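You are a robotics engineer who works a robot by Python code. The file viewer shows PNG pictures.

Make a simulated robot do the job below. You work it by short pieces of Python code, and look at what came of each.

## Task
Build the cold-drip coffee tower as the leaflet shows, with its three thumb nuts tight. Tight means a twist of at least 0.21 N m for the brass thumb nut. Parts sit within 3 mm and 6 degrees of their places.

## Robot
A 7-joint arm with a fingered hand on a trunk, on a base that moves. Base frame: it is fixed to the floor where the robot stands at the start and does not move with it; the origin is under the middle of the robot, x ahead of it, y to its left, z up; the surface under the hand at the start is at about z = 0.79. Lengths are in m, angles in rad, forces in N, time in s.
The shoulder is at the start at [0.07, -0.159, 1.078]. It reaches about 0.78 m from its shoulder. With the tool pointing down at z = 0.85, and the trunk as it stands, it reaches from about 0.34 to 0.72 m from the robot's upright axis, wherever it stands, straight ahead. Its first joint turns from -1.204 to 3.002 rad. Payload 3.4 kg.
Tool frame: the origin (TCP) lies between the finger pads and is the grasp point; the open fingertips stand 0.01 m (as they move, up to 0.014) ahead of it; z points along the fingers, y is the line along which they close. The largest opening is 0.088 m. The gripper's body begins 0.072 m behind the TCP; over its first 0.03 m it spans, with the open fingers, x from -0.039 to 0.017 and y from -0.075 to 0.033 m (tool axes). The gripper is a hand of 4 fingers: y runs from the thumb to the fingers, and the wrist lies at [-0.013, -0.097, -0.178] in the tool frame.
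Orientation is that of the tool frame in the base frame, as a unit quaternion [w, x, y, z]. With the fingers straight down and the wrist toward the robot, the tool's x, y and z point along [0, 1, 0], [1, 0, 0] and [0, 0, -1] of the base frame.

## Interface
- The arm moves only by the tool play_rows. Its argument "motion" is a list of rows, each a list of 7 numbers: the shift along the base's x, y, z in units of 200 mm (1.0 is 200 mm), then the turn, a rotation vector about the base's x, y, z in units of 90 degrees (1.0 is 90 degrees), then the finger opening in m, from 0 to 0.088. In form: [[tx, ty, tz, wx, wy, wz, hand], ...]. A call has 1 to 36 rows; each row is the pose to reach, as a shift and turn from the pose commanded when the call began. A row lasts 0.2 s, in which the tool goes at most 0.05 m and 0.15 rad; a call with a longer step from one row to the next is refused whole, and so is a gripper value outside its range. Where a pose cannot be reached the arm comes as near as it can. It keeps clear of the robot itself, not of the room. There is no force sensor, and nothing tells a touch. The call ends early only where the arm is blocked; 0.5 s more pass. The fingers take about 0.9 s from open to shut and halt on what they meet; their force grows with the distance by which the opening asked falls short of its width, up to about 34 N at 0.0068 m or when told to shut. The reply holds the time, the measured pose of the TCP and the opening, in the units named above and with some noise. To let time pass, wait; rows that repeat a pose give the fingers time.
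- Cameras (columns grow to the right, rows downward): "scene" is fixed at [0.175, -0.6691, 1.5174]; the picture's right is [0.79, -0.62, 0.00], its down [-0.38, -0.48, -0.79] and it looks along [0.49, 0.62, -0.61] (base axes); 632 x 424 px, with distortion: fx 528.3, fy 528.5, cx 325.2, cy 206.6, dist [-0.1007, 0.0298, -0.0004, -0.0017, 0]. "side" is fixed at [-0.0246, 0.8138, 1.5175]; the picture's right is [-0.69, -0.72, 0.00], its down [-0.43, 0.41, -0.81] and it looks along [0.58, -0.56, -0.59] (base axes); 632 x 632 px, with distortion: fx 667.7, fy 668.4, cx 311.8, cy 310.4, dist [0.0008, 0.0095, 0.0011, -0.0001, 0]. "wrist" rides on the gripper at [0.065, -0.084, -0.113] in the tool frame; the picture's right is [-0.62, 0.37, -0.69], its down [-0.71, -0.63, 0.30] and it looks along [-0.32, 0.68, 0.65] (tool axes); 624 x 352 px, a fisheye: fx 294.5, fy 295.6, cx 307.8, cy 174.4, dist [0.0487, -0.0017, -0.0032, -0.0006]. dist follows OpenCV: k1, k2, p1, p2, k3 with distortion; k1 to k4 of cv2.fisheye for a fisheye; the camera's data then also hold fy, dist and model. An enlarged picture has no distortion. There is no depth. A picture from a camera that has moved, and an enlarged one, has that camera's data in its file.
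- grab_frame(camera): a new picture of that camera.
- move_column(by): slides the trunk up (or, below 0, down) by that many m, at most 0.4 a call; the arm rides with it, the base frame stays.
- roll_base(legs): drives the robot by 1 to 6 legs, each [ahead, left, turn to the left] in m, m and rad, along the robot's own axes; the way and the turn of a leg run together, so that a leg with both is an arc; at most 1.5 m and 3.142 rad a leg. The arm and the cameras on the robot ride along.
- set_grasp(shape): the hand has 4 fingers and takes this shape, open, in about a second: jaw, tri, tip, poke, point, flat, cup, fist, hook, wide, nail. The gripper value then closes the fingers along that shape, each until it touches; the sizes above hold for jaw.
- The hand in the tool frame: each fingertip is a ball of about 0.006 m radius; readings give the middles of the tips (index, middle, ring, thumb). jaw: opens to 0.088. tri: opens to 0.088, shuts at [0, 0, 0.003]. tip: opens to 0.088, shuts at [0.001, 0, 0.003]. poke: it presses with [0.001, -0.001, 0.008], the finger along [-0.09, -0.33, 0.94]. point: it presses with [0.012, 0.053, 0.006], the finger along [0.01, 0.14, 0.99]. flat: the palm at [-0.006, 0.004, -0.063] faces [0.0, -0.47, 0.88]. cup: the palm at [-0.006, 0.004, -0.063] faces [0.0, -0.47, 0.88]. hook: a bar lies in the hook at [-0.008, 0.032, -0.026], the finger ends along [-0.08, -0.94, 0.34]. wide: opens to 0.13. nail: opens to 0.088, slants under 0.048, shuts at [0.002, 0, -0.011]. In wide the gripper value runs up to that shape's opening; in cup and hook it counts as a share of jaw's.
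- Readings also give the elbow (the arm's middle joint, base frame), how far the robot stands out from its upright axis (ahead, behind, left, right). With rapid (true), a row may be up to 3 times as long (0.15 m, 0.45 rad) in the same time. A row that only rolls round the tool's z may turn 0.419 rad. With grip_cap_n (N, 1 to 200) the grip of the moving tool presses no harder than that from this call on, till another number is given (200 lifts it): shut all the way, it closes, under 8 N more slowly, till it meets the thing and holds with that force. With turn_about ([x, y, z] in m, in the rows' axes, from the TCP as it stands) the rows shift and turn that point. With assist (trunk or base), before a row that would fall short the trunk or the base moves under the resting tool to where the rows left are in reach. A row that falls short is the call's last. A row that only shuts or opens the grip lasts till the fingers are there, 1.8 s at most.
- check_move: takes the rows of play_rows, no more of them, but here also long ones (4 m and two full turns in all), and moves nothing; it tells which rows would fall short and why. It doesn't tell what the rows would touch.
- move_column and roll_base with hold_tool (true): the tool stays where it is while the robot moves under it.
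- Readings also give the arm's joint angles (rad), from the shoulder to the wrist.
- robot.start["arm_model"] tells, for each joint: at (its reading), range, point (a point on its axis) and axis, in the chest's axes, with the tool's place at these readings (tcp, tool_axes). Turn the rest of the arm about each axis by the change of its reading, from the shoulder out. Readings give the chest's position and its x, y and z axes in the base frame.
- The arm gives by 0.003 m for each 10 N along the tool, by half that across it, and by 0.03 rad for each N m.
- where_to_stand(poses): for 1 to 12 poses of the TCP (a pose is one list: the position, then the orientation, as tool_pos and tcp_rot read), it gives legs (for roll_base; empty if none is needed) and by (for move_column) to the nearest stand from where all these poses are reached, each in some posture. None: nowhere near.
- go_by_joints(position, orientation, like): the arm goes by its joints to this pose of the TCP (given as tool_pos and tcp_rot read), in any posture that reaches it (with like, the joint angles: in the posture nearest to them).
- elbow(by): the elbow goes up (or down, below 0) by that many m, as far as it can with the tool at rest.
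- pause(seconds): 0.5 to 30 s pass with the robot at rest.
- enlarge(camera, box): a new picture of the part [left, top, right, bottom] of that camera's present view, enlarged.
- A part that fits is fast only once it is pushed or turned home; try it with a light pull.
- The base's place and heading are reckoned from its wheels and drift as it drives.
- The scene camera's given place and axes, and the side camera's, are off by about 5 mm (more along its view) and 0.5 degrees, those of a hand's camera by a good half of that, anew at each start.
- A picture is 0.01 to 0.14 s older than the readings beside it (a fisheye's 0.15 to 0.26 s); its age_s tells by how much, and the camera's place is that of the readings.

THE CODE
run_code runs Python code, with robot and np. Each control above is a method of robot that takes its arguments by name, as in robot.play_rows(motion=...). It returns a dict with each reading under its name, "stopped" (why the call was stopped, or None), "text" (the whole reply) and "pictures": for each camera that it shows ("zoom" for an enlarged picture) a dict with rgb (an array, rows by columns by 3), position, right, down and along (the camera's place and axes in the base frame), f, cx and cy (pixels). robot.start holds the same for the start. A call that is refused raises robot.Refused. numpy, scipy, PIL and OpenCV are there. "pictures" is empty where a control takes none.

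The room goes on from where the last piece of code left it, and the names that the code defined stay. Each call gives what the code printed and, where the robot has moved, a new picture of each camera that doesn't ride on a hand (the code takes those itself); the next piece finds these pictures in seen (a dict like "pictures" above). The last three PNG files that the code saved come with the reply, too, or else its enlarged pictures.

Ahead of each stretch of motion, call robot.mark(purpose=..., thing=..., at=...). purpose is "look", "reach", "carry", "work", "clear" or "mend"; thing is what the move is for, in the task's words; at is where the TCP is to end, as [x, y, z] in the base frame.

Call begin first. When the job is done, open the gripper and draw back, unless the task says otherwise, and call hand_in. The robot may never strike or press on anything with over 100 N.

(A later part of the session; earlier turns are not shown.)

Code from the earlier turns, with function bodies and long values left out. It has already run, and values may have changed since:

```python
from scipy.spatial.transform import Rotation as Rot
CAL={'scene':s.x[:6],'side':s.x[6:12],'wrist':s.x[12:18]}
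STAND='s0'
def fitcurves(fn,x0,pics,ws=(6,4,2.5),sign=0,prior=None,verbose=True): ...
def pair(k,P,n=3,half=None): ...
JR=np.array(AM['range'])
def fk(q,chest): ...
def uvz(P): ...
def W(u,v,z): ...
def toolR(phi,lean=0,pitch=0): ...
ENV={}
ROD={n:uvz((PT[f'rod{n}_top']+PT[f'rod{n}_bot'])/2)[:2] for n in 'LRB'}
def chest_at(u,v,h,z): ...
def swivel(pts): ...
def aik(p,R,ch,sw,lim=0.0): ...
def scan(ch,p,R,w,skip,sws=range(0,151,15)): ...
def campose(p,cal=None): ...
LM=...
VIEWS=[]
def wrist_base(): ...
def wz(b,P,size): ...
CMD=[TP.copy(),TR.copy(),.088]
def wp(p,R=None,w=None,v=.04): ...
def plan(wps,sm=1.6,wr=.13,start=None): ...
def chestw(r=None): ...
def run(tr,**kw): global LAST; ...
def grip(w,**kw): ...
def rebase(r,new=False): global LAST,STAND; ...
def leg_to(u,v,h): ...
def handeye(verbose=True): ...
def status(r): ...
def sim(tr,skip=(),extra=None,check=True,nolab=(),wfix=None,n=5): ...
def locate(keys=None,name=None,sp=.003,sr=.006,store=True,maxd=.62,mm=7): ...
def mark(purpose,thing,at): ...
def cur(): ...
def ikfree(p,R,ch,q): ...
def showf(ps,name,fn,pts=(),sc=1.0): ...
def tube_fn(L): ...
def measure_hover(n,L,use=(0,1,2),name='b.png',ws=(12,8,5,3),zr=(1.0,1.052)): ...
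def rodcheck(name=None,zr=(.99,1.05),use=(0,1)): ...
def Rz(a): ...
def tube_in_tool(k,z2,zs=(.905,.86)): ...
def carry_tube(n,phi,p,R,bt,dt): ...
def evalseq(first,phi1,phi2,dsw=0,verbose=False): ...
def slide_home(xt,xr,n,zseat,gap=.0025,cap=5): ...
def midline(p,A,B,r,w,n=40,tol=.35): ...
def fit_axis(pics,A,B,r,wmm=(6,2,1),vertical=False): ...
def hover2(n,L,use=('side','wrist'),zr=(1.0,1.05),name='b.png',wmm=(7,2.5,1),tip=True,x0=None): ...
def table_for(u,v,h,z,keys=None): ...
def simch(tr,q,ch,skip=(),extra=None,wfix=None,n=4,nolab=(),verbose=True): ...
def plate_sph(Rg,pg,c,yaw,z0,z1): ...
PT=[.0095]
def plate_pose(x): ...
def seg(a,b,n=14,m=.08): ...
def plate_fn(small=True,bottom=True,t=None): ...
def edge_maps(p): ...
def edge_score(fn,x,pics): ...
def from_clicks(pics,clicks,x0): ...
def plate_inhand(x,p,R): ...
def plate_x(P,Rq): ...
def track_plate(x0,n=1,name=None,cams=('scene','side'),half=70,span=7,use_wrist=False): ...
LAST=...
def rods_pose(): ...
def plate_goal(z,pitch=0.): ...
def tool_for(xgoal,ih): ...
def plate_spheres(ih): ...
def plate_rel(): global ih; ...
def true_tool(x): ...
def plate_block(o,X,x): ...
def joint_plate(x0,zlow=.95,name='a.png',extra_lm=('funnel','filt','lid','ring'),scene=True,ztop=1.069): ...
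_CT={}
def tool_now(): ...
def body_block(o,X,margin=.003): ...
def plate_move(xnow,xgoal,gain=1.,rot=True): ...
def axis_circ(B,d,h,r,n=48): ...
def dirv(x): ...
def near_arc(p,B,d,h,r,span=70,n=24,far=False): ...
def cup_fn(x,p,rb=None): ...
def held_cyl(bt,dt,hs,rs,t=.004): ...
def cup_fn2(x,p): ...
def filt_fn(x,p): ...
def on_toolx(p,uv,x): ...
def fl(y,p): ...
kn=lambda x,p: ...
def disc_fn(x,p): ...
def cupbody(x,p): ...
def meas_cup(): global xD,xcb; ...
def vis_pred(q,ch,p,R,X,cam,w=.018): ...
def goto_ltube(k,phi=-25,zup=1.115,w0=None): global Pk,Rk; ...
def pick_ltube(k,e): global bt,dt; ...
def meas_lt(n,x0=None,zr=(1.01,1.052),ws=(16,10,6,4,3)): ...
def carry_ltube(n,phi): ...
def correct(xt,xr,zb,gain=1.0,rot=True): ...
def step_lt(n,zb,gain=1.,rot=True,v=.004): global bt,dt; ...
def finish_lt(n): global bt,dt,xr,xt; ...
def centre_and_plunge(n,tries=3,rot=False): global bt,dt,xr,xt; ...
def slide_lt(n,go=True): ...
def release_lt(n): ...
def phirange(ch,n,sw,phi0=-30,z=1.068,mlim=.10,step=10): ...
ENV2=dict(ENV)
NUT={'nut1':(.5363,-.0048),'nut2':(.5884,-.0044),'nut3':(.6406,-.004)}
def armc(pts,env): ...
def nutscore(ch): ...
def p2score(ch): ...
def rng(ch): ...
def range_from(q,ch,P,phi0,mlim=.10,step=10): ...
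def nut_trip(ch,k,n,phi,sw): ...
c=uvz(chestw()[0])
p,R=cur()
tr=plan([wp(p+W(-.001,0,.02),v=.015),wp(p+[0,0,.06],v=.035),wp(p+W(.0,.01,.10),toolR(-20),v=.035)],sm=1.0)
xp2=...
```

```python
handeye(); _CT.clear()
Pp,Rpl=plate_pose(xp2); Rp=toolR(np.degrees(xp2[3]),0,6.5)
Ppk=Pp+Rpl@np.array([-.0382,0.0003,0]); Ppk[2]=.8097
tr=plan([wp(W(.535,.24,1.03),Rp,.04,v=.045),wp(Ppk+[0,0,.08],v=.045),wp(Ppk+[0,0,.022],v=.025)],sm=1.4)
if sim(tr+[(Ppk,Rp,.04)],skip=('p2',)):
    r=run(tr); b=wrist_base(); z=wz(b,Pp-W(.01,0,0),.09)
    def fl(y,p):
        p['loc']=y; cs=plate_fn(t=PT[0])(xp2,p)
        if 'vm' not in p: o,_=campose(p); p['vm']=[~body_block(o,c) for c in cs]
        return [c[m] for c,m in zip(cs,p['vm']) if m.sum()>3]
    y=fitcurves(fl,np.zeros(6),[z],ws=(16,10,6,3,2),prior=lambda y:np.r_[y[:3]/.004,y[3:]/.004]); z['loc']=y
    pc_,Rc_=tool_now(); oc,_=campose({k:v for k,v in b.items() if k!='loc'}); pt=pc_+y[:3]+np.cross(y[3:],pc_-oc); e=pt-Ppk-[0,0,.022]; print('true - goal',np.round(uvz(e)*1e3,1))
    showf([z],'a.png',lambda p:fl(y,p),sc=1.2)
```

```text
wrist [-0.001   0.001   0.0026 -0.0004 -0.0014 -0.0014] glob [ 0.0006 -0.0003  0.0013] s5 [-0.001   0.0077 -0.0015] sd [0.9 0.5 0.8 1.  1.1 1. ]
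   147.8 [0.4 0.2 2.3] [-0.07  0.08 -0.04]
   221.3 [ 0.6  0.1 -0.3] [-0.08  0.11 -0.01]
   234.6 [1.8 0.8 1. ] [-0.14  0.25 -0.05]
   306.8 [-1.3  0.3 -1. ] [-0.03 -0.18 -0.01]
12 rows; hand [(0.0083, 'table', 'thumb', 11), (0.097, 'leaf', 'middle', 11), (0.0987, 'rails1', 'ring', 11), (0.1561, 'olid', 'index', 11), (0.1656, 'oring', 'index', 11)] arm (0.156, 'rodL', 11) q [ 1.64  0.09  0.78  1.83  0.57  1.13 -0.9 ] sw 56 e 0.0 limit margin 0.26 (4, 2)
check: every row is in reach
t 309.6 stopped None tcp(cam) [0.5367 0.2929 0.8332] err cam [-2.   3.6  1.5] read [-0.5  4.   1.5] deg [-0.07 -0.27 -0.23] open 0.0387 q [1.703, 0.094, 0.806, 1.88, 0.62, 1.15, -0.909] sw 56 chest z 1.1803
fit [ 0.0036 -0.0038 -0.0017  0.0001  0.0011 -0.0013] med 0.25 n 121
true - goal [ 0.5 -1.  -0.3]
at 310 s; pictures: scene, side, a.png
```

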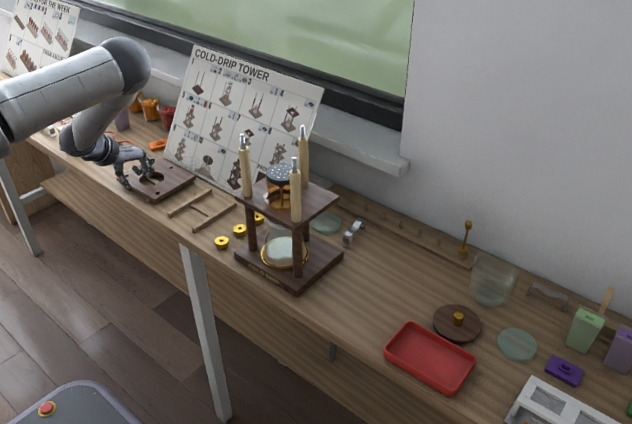

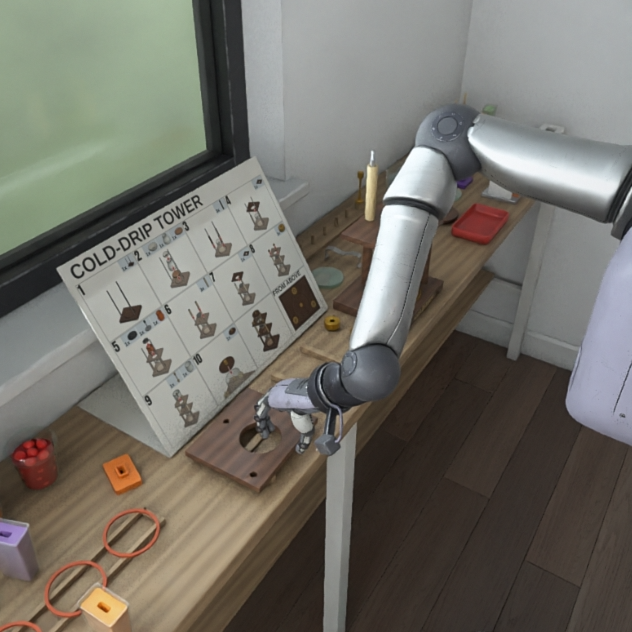

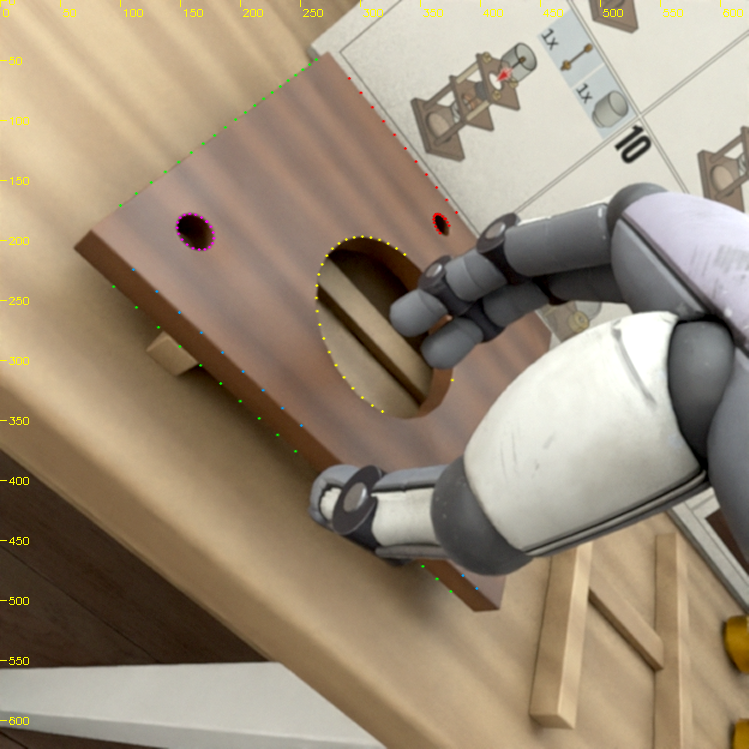

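```python
import inspect
tr=plan([wp(Ppk-e,Rp,.036,v=.01)],sm=1.0)
ok=sim(tr,skip=('p2',))
r=run(tr)
r=grip(0.0,grip_cap_n=15)
print(np.round(np.array(LAST['fingertips'])*1e3,1),LAST['opening'])
for k in ('p2_R','p2_L','p2_B'): LM.pop(k,None)
P2ENV=ENV.pop('p2')
x,ps=track_plate(xp2,name='a.png',span=4)
```

```text
4 rows; hand [(0.0088, 'table', 'thumb', 3), (0.0989, 'leaf', 'middle', 3), (0.0997, 'rails1', 'ring', 3), (0.1568, 'olid', 'index', 3), (0.1653, 'oring', 'index', 3)] arm (0.156, 'table', 3) q [ 1.65  0.08  0.78  1.83  0.57  1.13 -0.89] sw 56 e 0.0 limit margin 0.49 (2, 3)
check: every row is in reach
t 311.0 stopped None tcp(cam) [0.5385 0.2909 0.8093] err cam [ 0.3  0.7 -0.7] read [-0.1  2.2  0.2] deg [-0.06 -0.05 -0.28] open 0.0354 q [1.651, 0.073, 0.778, 1.829, 0.579, 1.136, -0.885] sw 56 chest z 1.1803
t 313.2 stopped None tcp(cam) [0.5382 0.2907 0.8091] err cam [-0.1  0.5 -0.9] read [-0.4  1.8 -0. ] deg [-0.04  0.01 -0.28] open 0.0113 q [1.651, 0.075, 0.777, 1.831, 0.578, 1.136, -0.885] sw 56 chest z 1.1803
[[  9.1  10.    3.2]
 [ -8.4  11.    4.3]
 [-21.3  -5.9 -52. ]
 [ -0.2 -16.4   2.8]] 0.0113
plate [0.5752 0.2918 0.8123] yaw,roll,pitch [ 5.35 -0.05 -0.13] score 21.9
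at 313 s; pictures: scene, side, a.png
```

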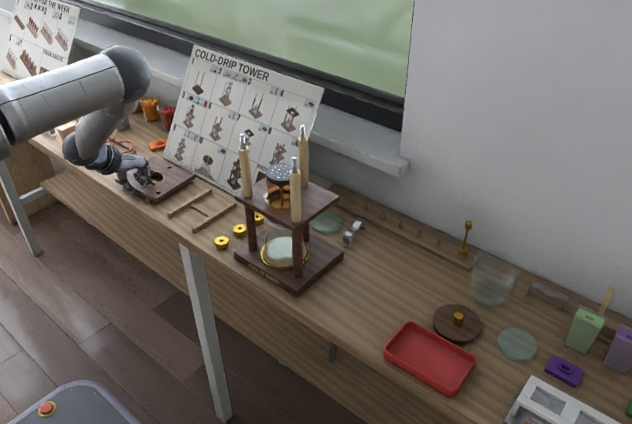

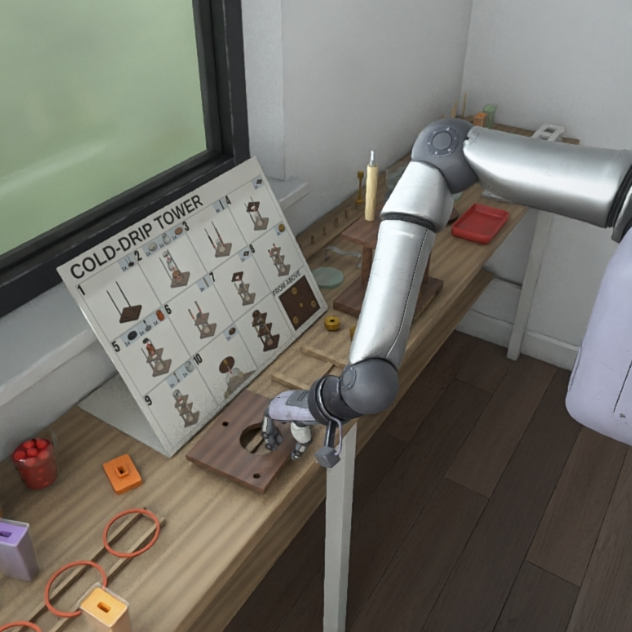

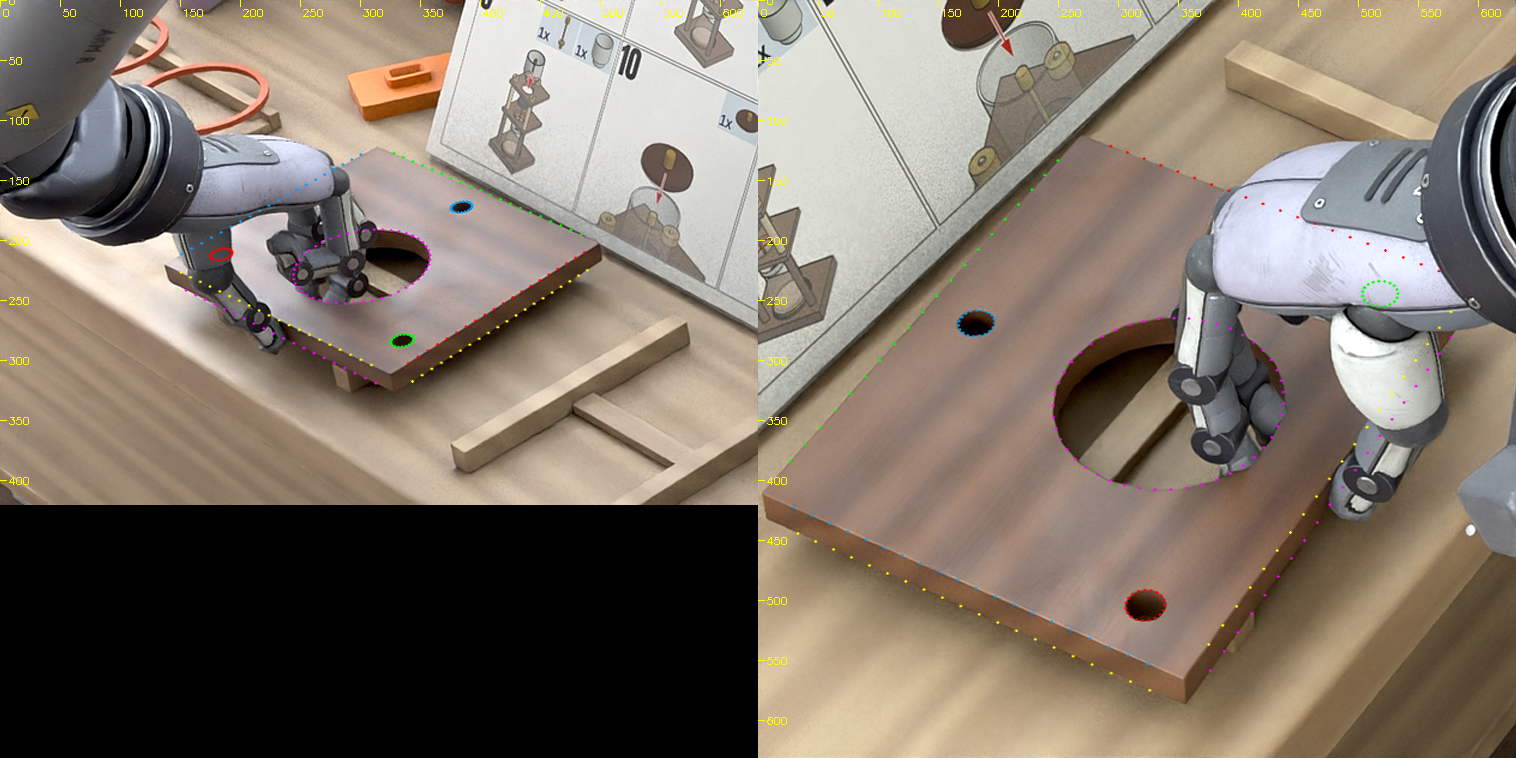

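```python
p,R=cur()
mark('carry','second plate',W(.542,-.137,1.055))
tr=plan([wp(p+[0,0,.025],R,0.0,v=.006)],sm=1.6)
r=run(tr)
print(np.round(np.array(LAST['fingertips'])*1e3,1),LAST['opening'])
x0=x.copy(); x0[2]+=.024
x,ps=track_plate(x0,name='a.png',span=5)
ih=plate_inhand(x,*tool_now())
print(ih[0],np.degrees(Rot.from_matrix(ih[1]).as_rotvec()))
y,z=plate_rel()
```

```text
t 314.7 stopped None tcp(cam) [0.539  0.2921 0.8352] err cam [0.8 1.9 0.2] read [ 0.8  2.6 -0.6] deg [-0.24 -0.05 -0.23] open 0.0113 q [1.693, 0.108, 0.817, 1.88, 0.614, 1.154, -0.925] sw 57 chest z 1.1847
[[  6.8  10.8   4. ]
 [ -8.4  11.    4.3]
 [-21.4  -4.2 -55.7]
 [ -0.2 -17.7   3.4]] 0.0113
plate [0.5763 0.2888 0.836 ] yaw,roll,pitch [ 1.81 -1.52  1.28] score 22.8
[-0.0047  0.037   0.0035] [-123.599  -124.0344   -9.8546]
wrist fit [0.5754 0.2939 0.837 ] [ 1.82 -1.68  1.37] score 9.3 tips z [-4.9 -5.6 -8.4] tips y [ 6.4 -8.8 -0.7]
at 315 s; pictures: scene, side, a.png
```

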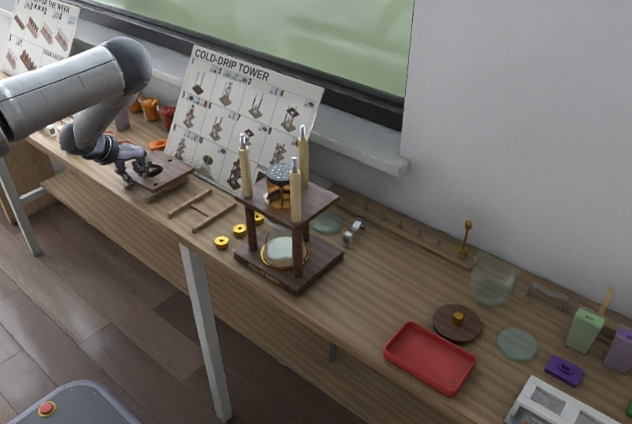

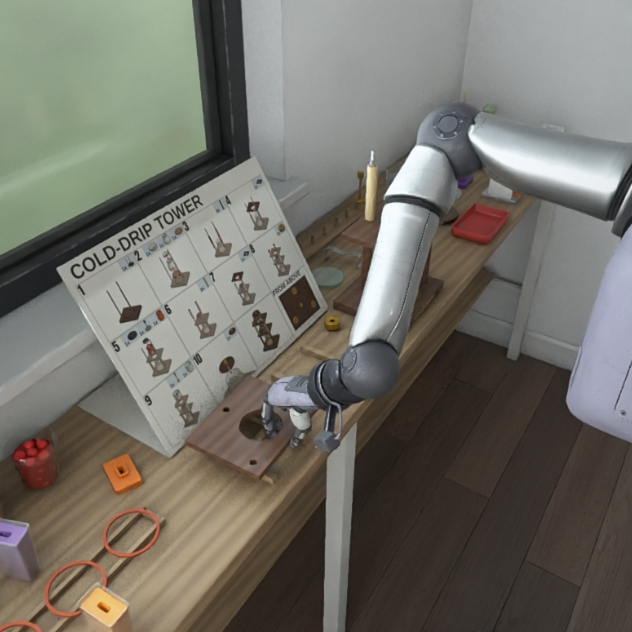

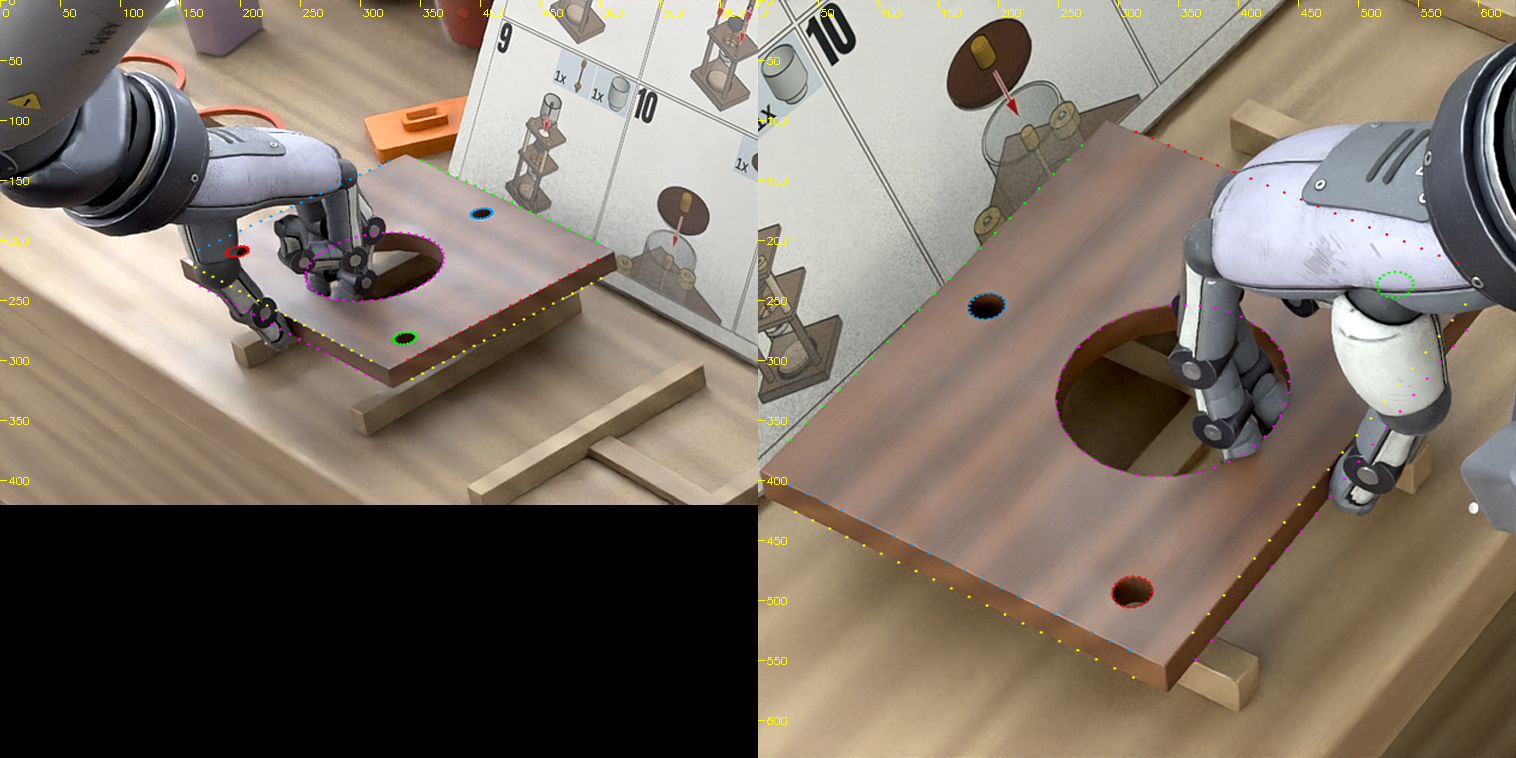

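```python
t0=robot.grab_frame(camera='wrist'); print(t0.get('time'),LAST['time'])
x2,ps=track_plate(x,name='a.png',span=5)
ih=plate_inhand(x2,*tool_now())
print(ih[0])
y,z=plate_rel()
fn=plate_fn(t=PT[0])
showf([z],'b.png',lambda p:fn(y,p),sc=1.5)
print(t0['text'][:600])
```

```text
None 314.7
plate [0.5764 0.2888 0.836 ] yaw,roll,pitch [ 1.83 -1.54  1.3 ] score 22.8
[-0.0047  0.0371  0.0035]
wrist fit [0.5754 0.2939 0.837 ] [ 1.79 -1.76  1.37] score 9.3 tips z [-5.  -5.6 -8.5] tips y [ 6.4 -8.8 -0.7]
taken
at 315 s; pictures: a.png, b.png
```

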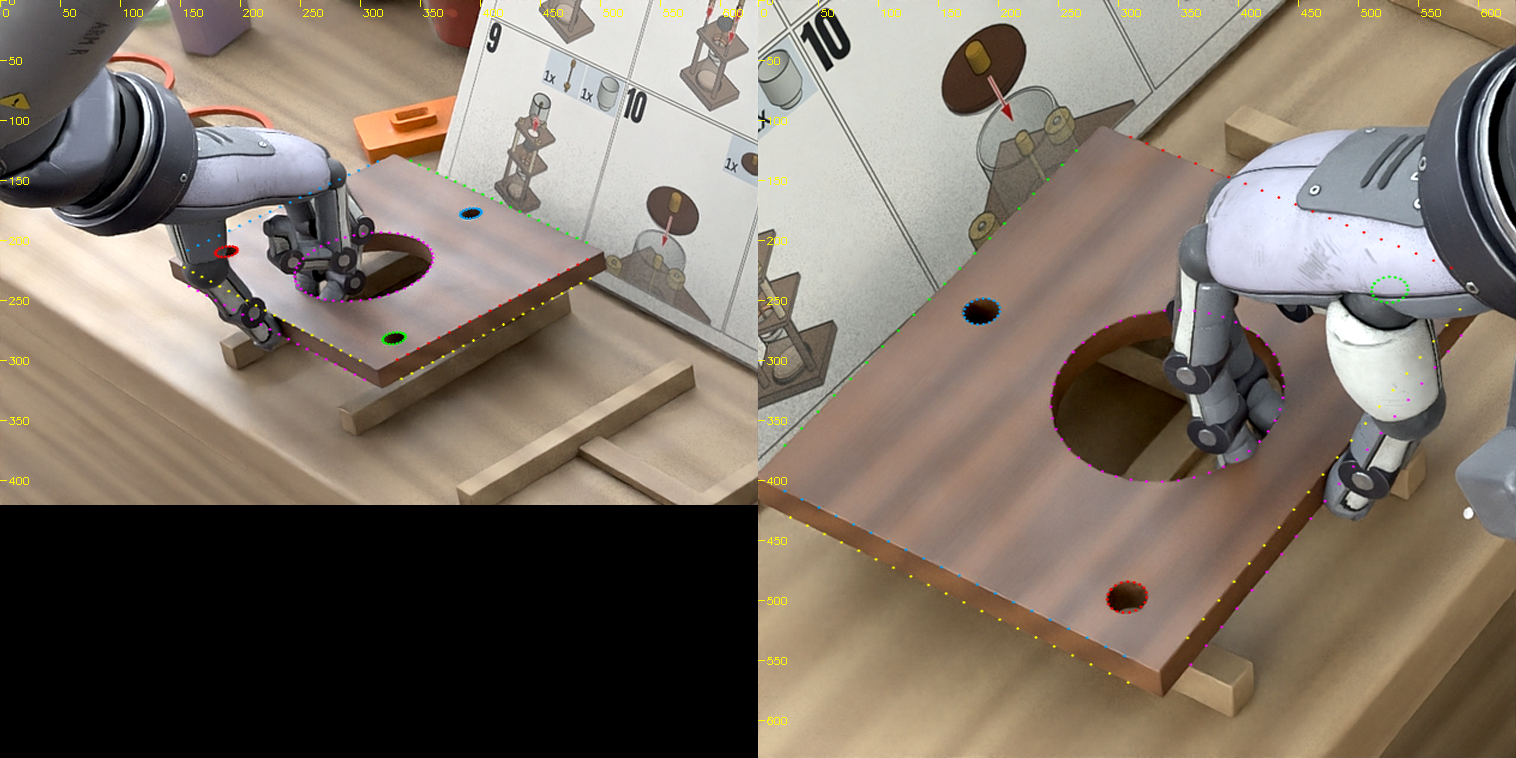

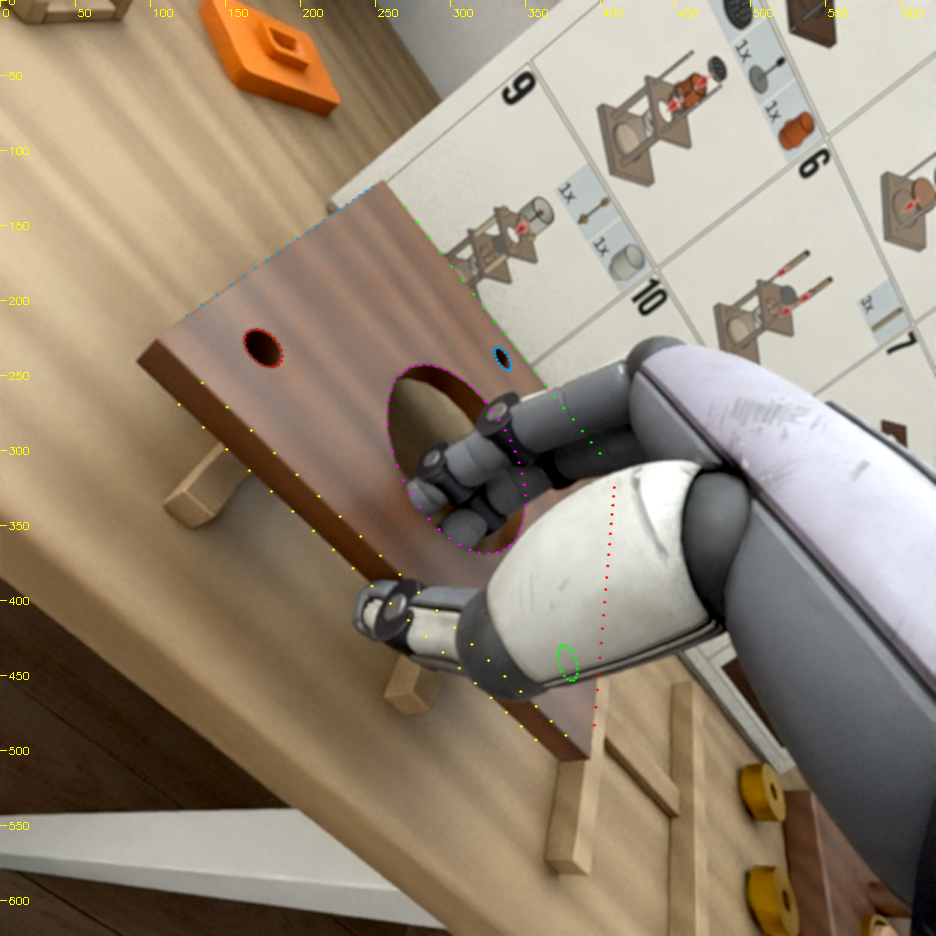

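```python
xg=plate_goal(1.115); xg[1]+=.18
Pg,Rg=tool_for(xg,ih)
p,R=cur()
print(uvz(p),uvz(Pg))
mid=p+W(0,-.03,.10)
tr=plan([wp(mid,Rg,0.0,v=.025),wp(Pg,Rg,0.0,v=.03)],sm=3.)
ok=sim(tr,extra=plate_spheres(ih),wfix=.02)
# reach from the next stand
ch=chest_at(.09,.04,0,chestw()[0][2]); print(uvz(chestw()[0]))
for z in(1.10,1.056):
    P,Rr=tool_for(plate_goal(z),ih); print(scan(ch,P,Rr,.02,()))
```

```text
[0.5382 0.2902 0.835 ] [0.5505 0.042  1.1123]
17 rows; hand [(0.037, 'leaf', 'held', 0), (0.0375, 'table', 'held', 0), (0.054, 'rodL', 'held', 16), (0.06, 'rails1', 'held', 0), (0.0644, 'olid', 'held', 0)] arm (0.163, 'rodL', 0) q [ 2.77  1.19  0.6   2.28  1.3   1.01 -2.05] sw 75 e 0.0001 limit margin 0.16 (4, 11)
check: every row is in reach
[0.0871 0.2286 1.1859]
  -   -   -   -   -  99  99  99   -   -   - 
 99  99  99  99  99  99  99  99   -   -   -
at 315 s; pictures: scene, side
```

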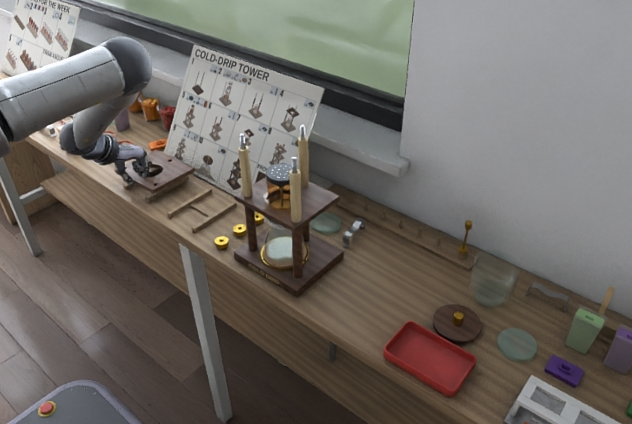

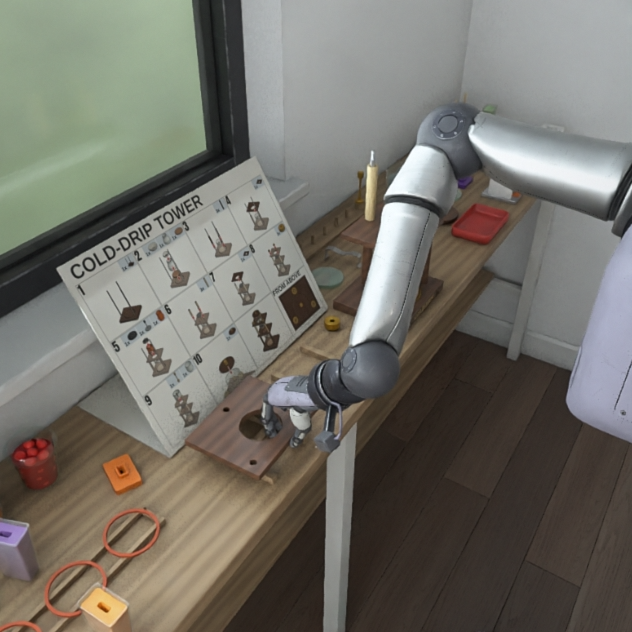

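```python
xg=plate_goal(1.112); xg[1]+=.18
Pg,Rg=tool_for(xg,ih)
p,R=cur()
mid=p+W(0,-.03,.10)
tr=plan([wp(mid,Rg,0.0,v=.025),wp(Pg,Rg,0.0,v=.03)],sm=3.)
r=run(tr)
y,z=plate_rel()
print(ih[0])
fn=plate_fn(t=PT[0]); showf([z],'b.png',lambda p:fn(y,p),sc=1.2)
```

```text
t 319.4 stopped None tcp(cam) [0.551  0.0428 1.109 ] err cam [ 0.5  0.8 -0.3] read [0.4 1.3 0.5] deg [-0.31 -0.18  0.04] open 0.0101 q [2.677, 1.215, 0.7, 2.281, 1.276, 1.052, -2.047] sw 77 chest z 1.1835
wrist fit [0.587  0.0483 1.111 ] [ 7.66 -0.42  0.64] score 8.5 tips z [-4.2 -5.1 -8.2] tips y [ 7.6 -7.9 -0.7]
[0.005  0.036  0.0033]
at 319 s; pictures: scene, side, b.png
```

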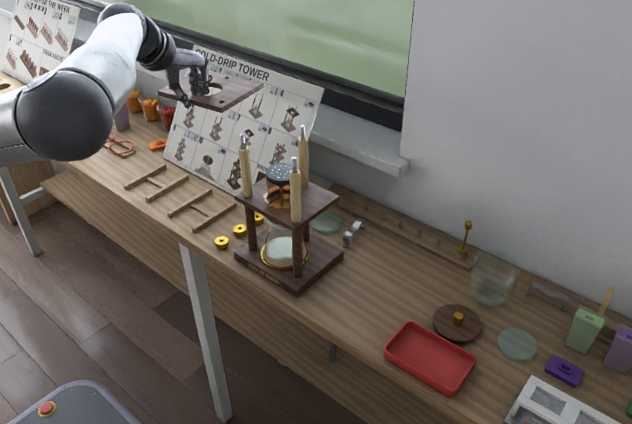

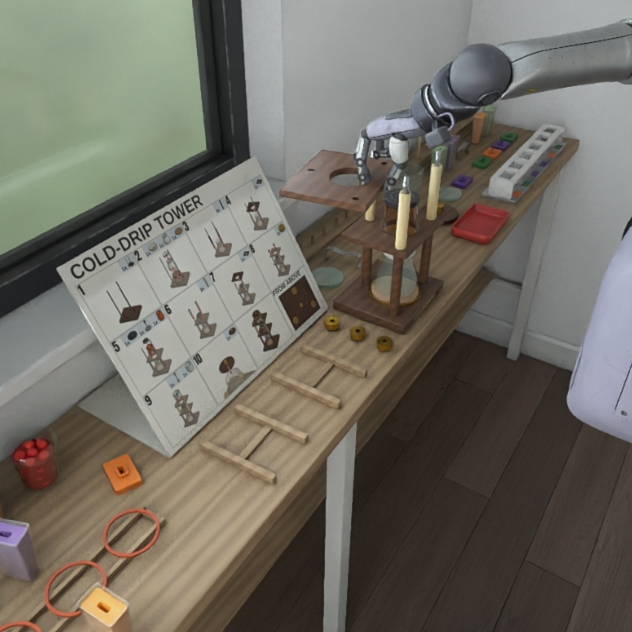

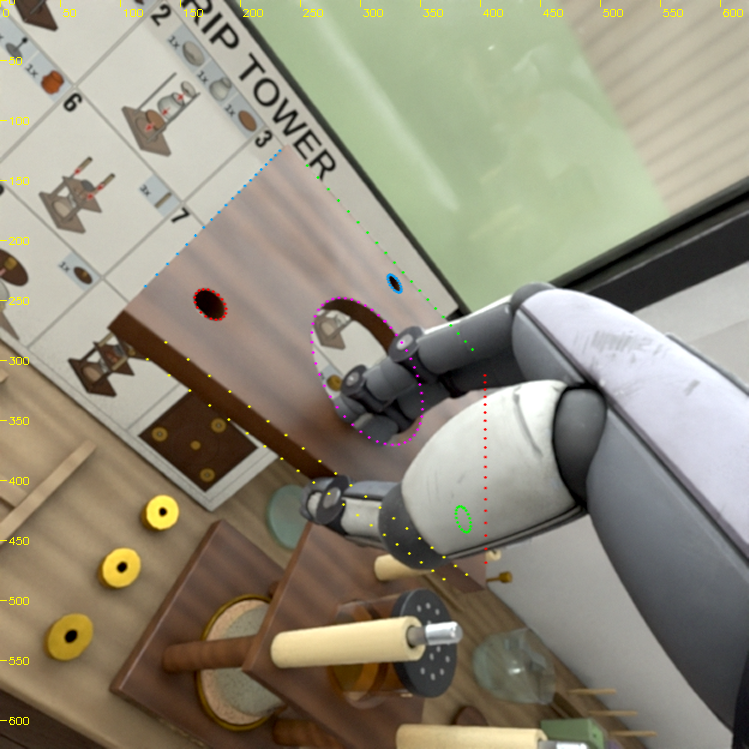

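```python
L=leg_to(.09,.04,0); print(L)
r=robot.roll_base(legs=[L]); rebase(r,True); CMD[2]=0.0
print(r['text'][:500])
_CT.clear()
y,z=plate_rel()
fn=plate_fn(t=PT[0]); showf([z],'b.png',lambda p:fn(y,p),sc=1.2)
```

```text
[0.006518364390021912, -0.18958396589911403, 0.00015317314827587025]
time: 321.4
tool_pos: [0.5766, -0.0303, 1.1078]
tcp_rot: [0.034, 0.618, 0.783, 0.062]
opening: 0.0102
shape: tri
fingertips: [[0.0091, 0.0095, 0.0033], [-0.0056, 0.0095, 0.0039], [-0.0214, -0.0042, -0.0557], [0.0006, -0.0183, 0.0031]]
joint angles: [2.677, 1.216, 0.698, 2.281, 1.276, 1.052, -2.047]
elbow: [0.3104, -0.3207, 1.277]
trunk travel left (down, up): [-0.806, 0.034]
robot x, y, heading: [0.0831, 0.0487, 0.225]
stands out: [0.505, 0.259, 0.251, 0.491]
chest position: [0.083, 0.0477, 1.18
wrist fit [ 0.5926 -0.1434  1.1108] [6.47 2.15 0.08] score 9.6 tips z [-4.3 -4.7 -8. ] tips y [ 6.7 -7.9  0.9]
at 321 s; pictures: scene, side, b.png
```

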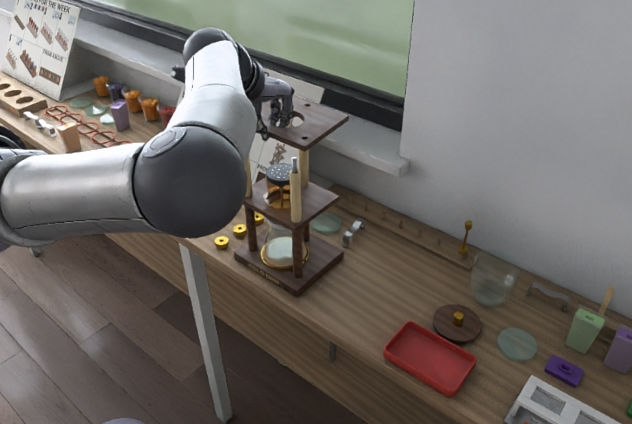

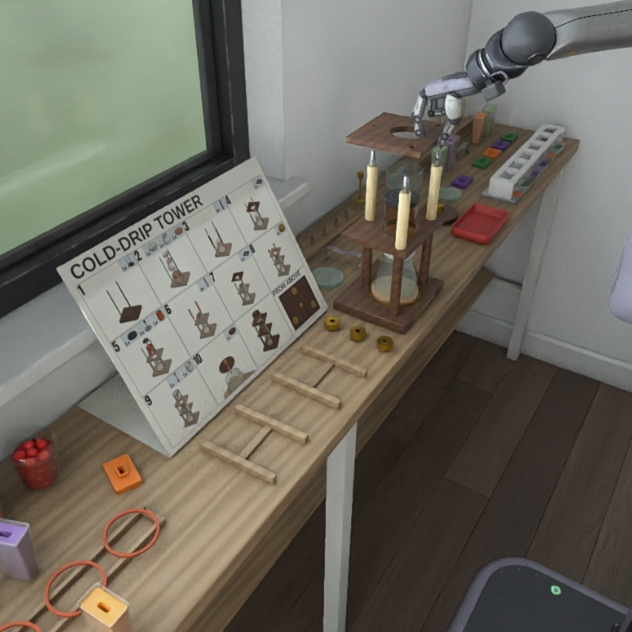

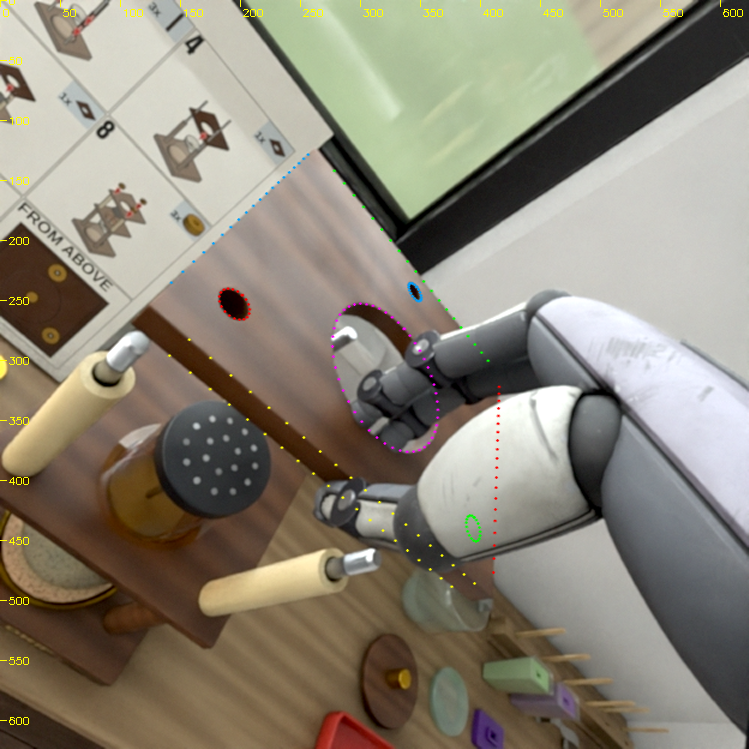

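```python
b=locate(keys=['nut1','nut2','nut3','lid','ring'],name='c.png',sp=.012,sr=.008,mm=14)
x,ps=track_plate(y,name='a.png',span=4)
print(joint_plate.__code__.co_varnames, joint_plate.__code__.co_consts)
```

```text
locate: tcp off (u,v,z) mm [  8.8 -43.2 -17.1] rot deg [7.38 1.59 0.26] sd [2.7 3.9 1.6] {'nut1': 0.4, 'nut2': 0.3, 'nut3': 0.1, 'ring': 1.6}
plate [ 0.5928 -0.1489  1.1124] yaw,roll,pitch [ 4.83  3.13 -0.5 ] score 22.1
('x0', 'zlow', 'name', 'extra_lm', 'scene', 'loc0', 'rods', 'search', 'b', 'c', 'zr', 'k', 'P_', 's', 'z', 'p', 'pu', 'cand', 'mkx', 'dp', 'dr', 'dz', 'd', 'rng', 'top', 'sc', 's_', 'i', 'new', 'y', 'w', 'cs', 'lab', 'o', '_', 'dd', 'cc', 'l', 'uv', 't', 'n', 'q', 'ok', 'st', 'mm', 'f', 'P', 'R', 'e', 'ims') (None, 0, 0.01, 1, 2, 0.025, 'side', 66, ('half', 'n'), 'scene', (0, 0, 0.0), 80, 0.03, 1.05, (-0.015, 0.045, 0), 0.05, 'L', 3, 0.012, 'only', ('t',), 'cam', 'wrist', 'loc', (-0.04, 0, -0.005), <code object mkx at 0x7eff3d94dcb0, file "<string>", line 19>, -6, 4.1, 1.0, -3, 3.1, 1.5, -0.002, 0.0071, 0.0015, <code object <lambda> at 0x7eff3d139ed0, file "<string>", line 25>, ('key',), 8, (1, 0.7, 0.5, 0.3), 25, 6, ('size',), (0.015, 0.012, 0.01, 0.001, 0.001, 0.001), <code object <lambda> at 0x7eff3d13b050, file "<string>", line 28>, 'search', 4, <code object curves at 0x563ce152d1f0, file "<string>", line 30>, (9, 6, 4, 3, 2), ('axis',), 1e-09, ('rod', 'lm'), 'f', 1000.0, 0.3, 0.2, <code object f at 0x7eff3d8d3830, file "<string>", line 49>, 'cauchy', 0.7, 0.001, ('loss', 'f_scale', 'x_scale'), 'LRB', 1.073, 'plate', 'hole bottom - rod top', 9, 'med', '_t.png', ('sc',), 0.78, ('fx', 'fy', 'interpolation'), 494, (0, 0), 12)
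at 321 s; pictures: c.png, a.png
```

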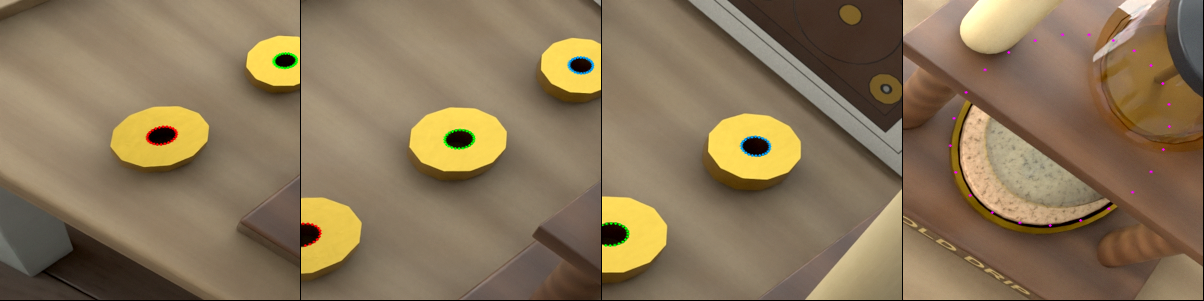

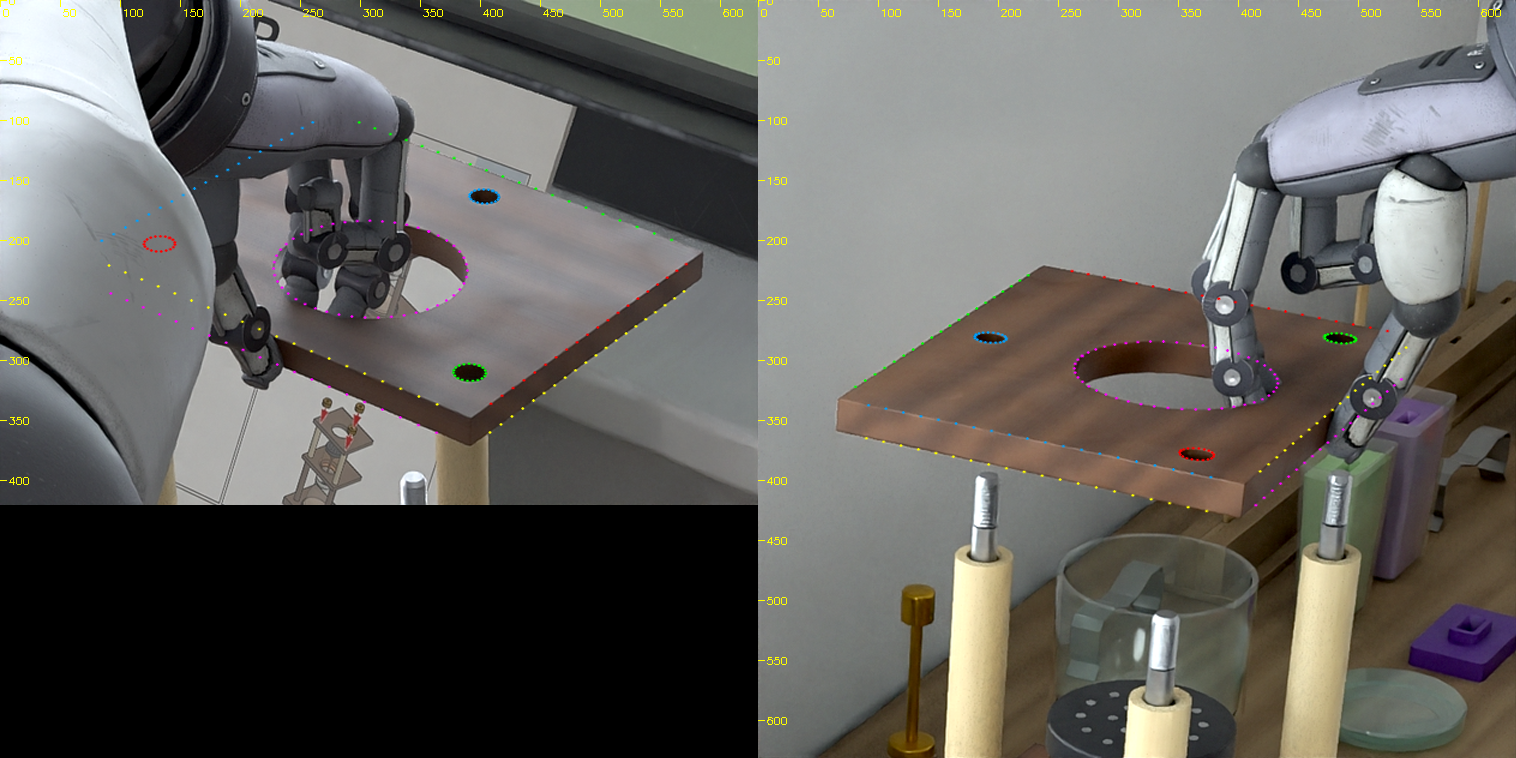

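```python
print(VIEWS[-1]['t'],LAST['time']); 
if VIEWS[-1]['t']==LAST['time']: VIEWS.pop()
y,z=plate_rel()
x,ps=track_plate(x,span=3)
b=locate(keys=['nut1','nut2','nut3','lid'],name='c.png',sp=.008,sr=.004,mm=14,store=False)
print(LM['lid'],LM['ring'],CAL[STAND],STAND)
```

```text
321.4 321.4
wrist fit [ 0.5927 -0.1434  1.1107] [6.53 2.2  0.07] score 9.5 tips z [-4.2 -4.6 -7.9] tips y [ 6.7 -7.9  0.9]
plate [ 0.5928 -0.1489  1.1124] yaw,roll,pitch [ 4.84  3.16 -0.52] score 22.2
locate: tcp off (u,v,z) mm [ 0.4 -3.1  0.8] rot deg [-0.02  0.   -0.13] sd [1.5 1.6 1.2] {'nut1': 0.1, 'nut2': 0.1, 'nut3': 0.1}
[ 0.747  -0.3321  0.8009  0.0428] [ 0.6033 -0.0056  0.8144  0.0484] [-0.001   0.0077 -0.0015] s6
at 321 s; pictures: c.png
```

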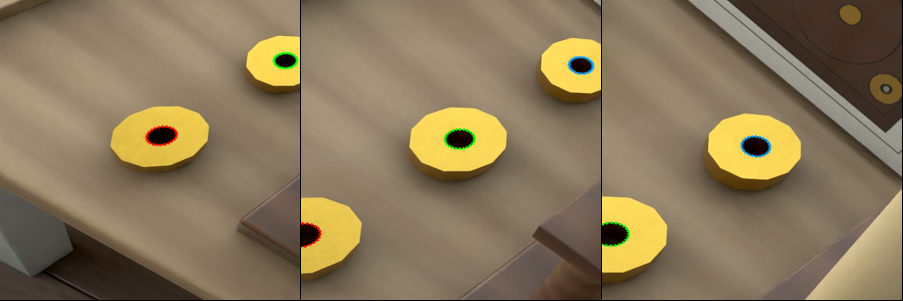

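```python
LOC=np.r_[W(.0003,-.0045,.0013),0,0,0]
Pg,Rg=plate_move(x,plate_goal(1.091))
p,R=cur(); print(uvz(Pg-p),np.degrees(uvz(Rot.from_matrix(Rg@R.T).as_rotvec())))
tr=plan([wp(np.r_[Pg[:2],p[2]-.006],Rg,0.0,v=.004),wp(Pg,Rg,0.0,v=.005)],sm=2.,wr=.03)
ok=sim(tr,extra=plate_spheres(ih),wfix=.02)
if ok:
    r=run(tr)
    x,ps=track_plate(plate_goal(1.091),name='a.png',span=4)
```

```text
[-0.0062  0.0143 -0.021 ] [-3.1771  0.3708 -4.3788]
10 rows; hand [(0.0083, 'rodR', 'held', 9), (0.0084, 'rodB', 'held', 9), (0.0108, 'rodL', 'held', 9), (0.0332, 'uB', 'held', 9), (0.0336, 'uL', 'held', 9)] arm (0.178, 'rodL', 9) q [ 2.62  1.1   0.69  2.34  1.17  1.11 -1.83] sw 71 e 0.0 limit margin 0.18 (4, 9)
check: every row is in reach
t 323.8 stopped None tcp(cam) [ 0.5511 -0.1309  1.0883] err cam [0.7 2.8 0.2] read [-0.4  0.9 -0.7] deg [ 0.24 -0.12  0.11] open 0.0105 q [2.621, 1.098, 0.693, 2.337, 1.168, 1.1, -1.817] sw 70 chest z 1.1825
plate [ 0.5867 -0.1395  1.0915] yaw,roll,pitch [-4.97  0.31 -0.59] score 23.2
at 324 s; pictures: scene, side, a.png
```

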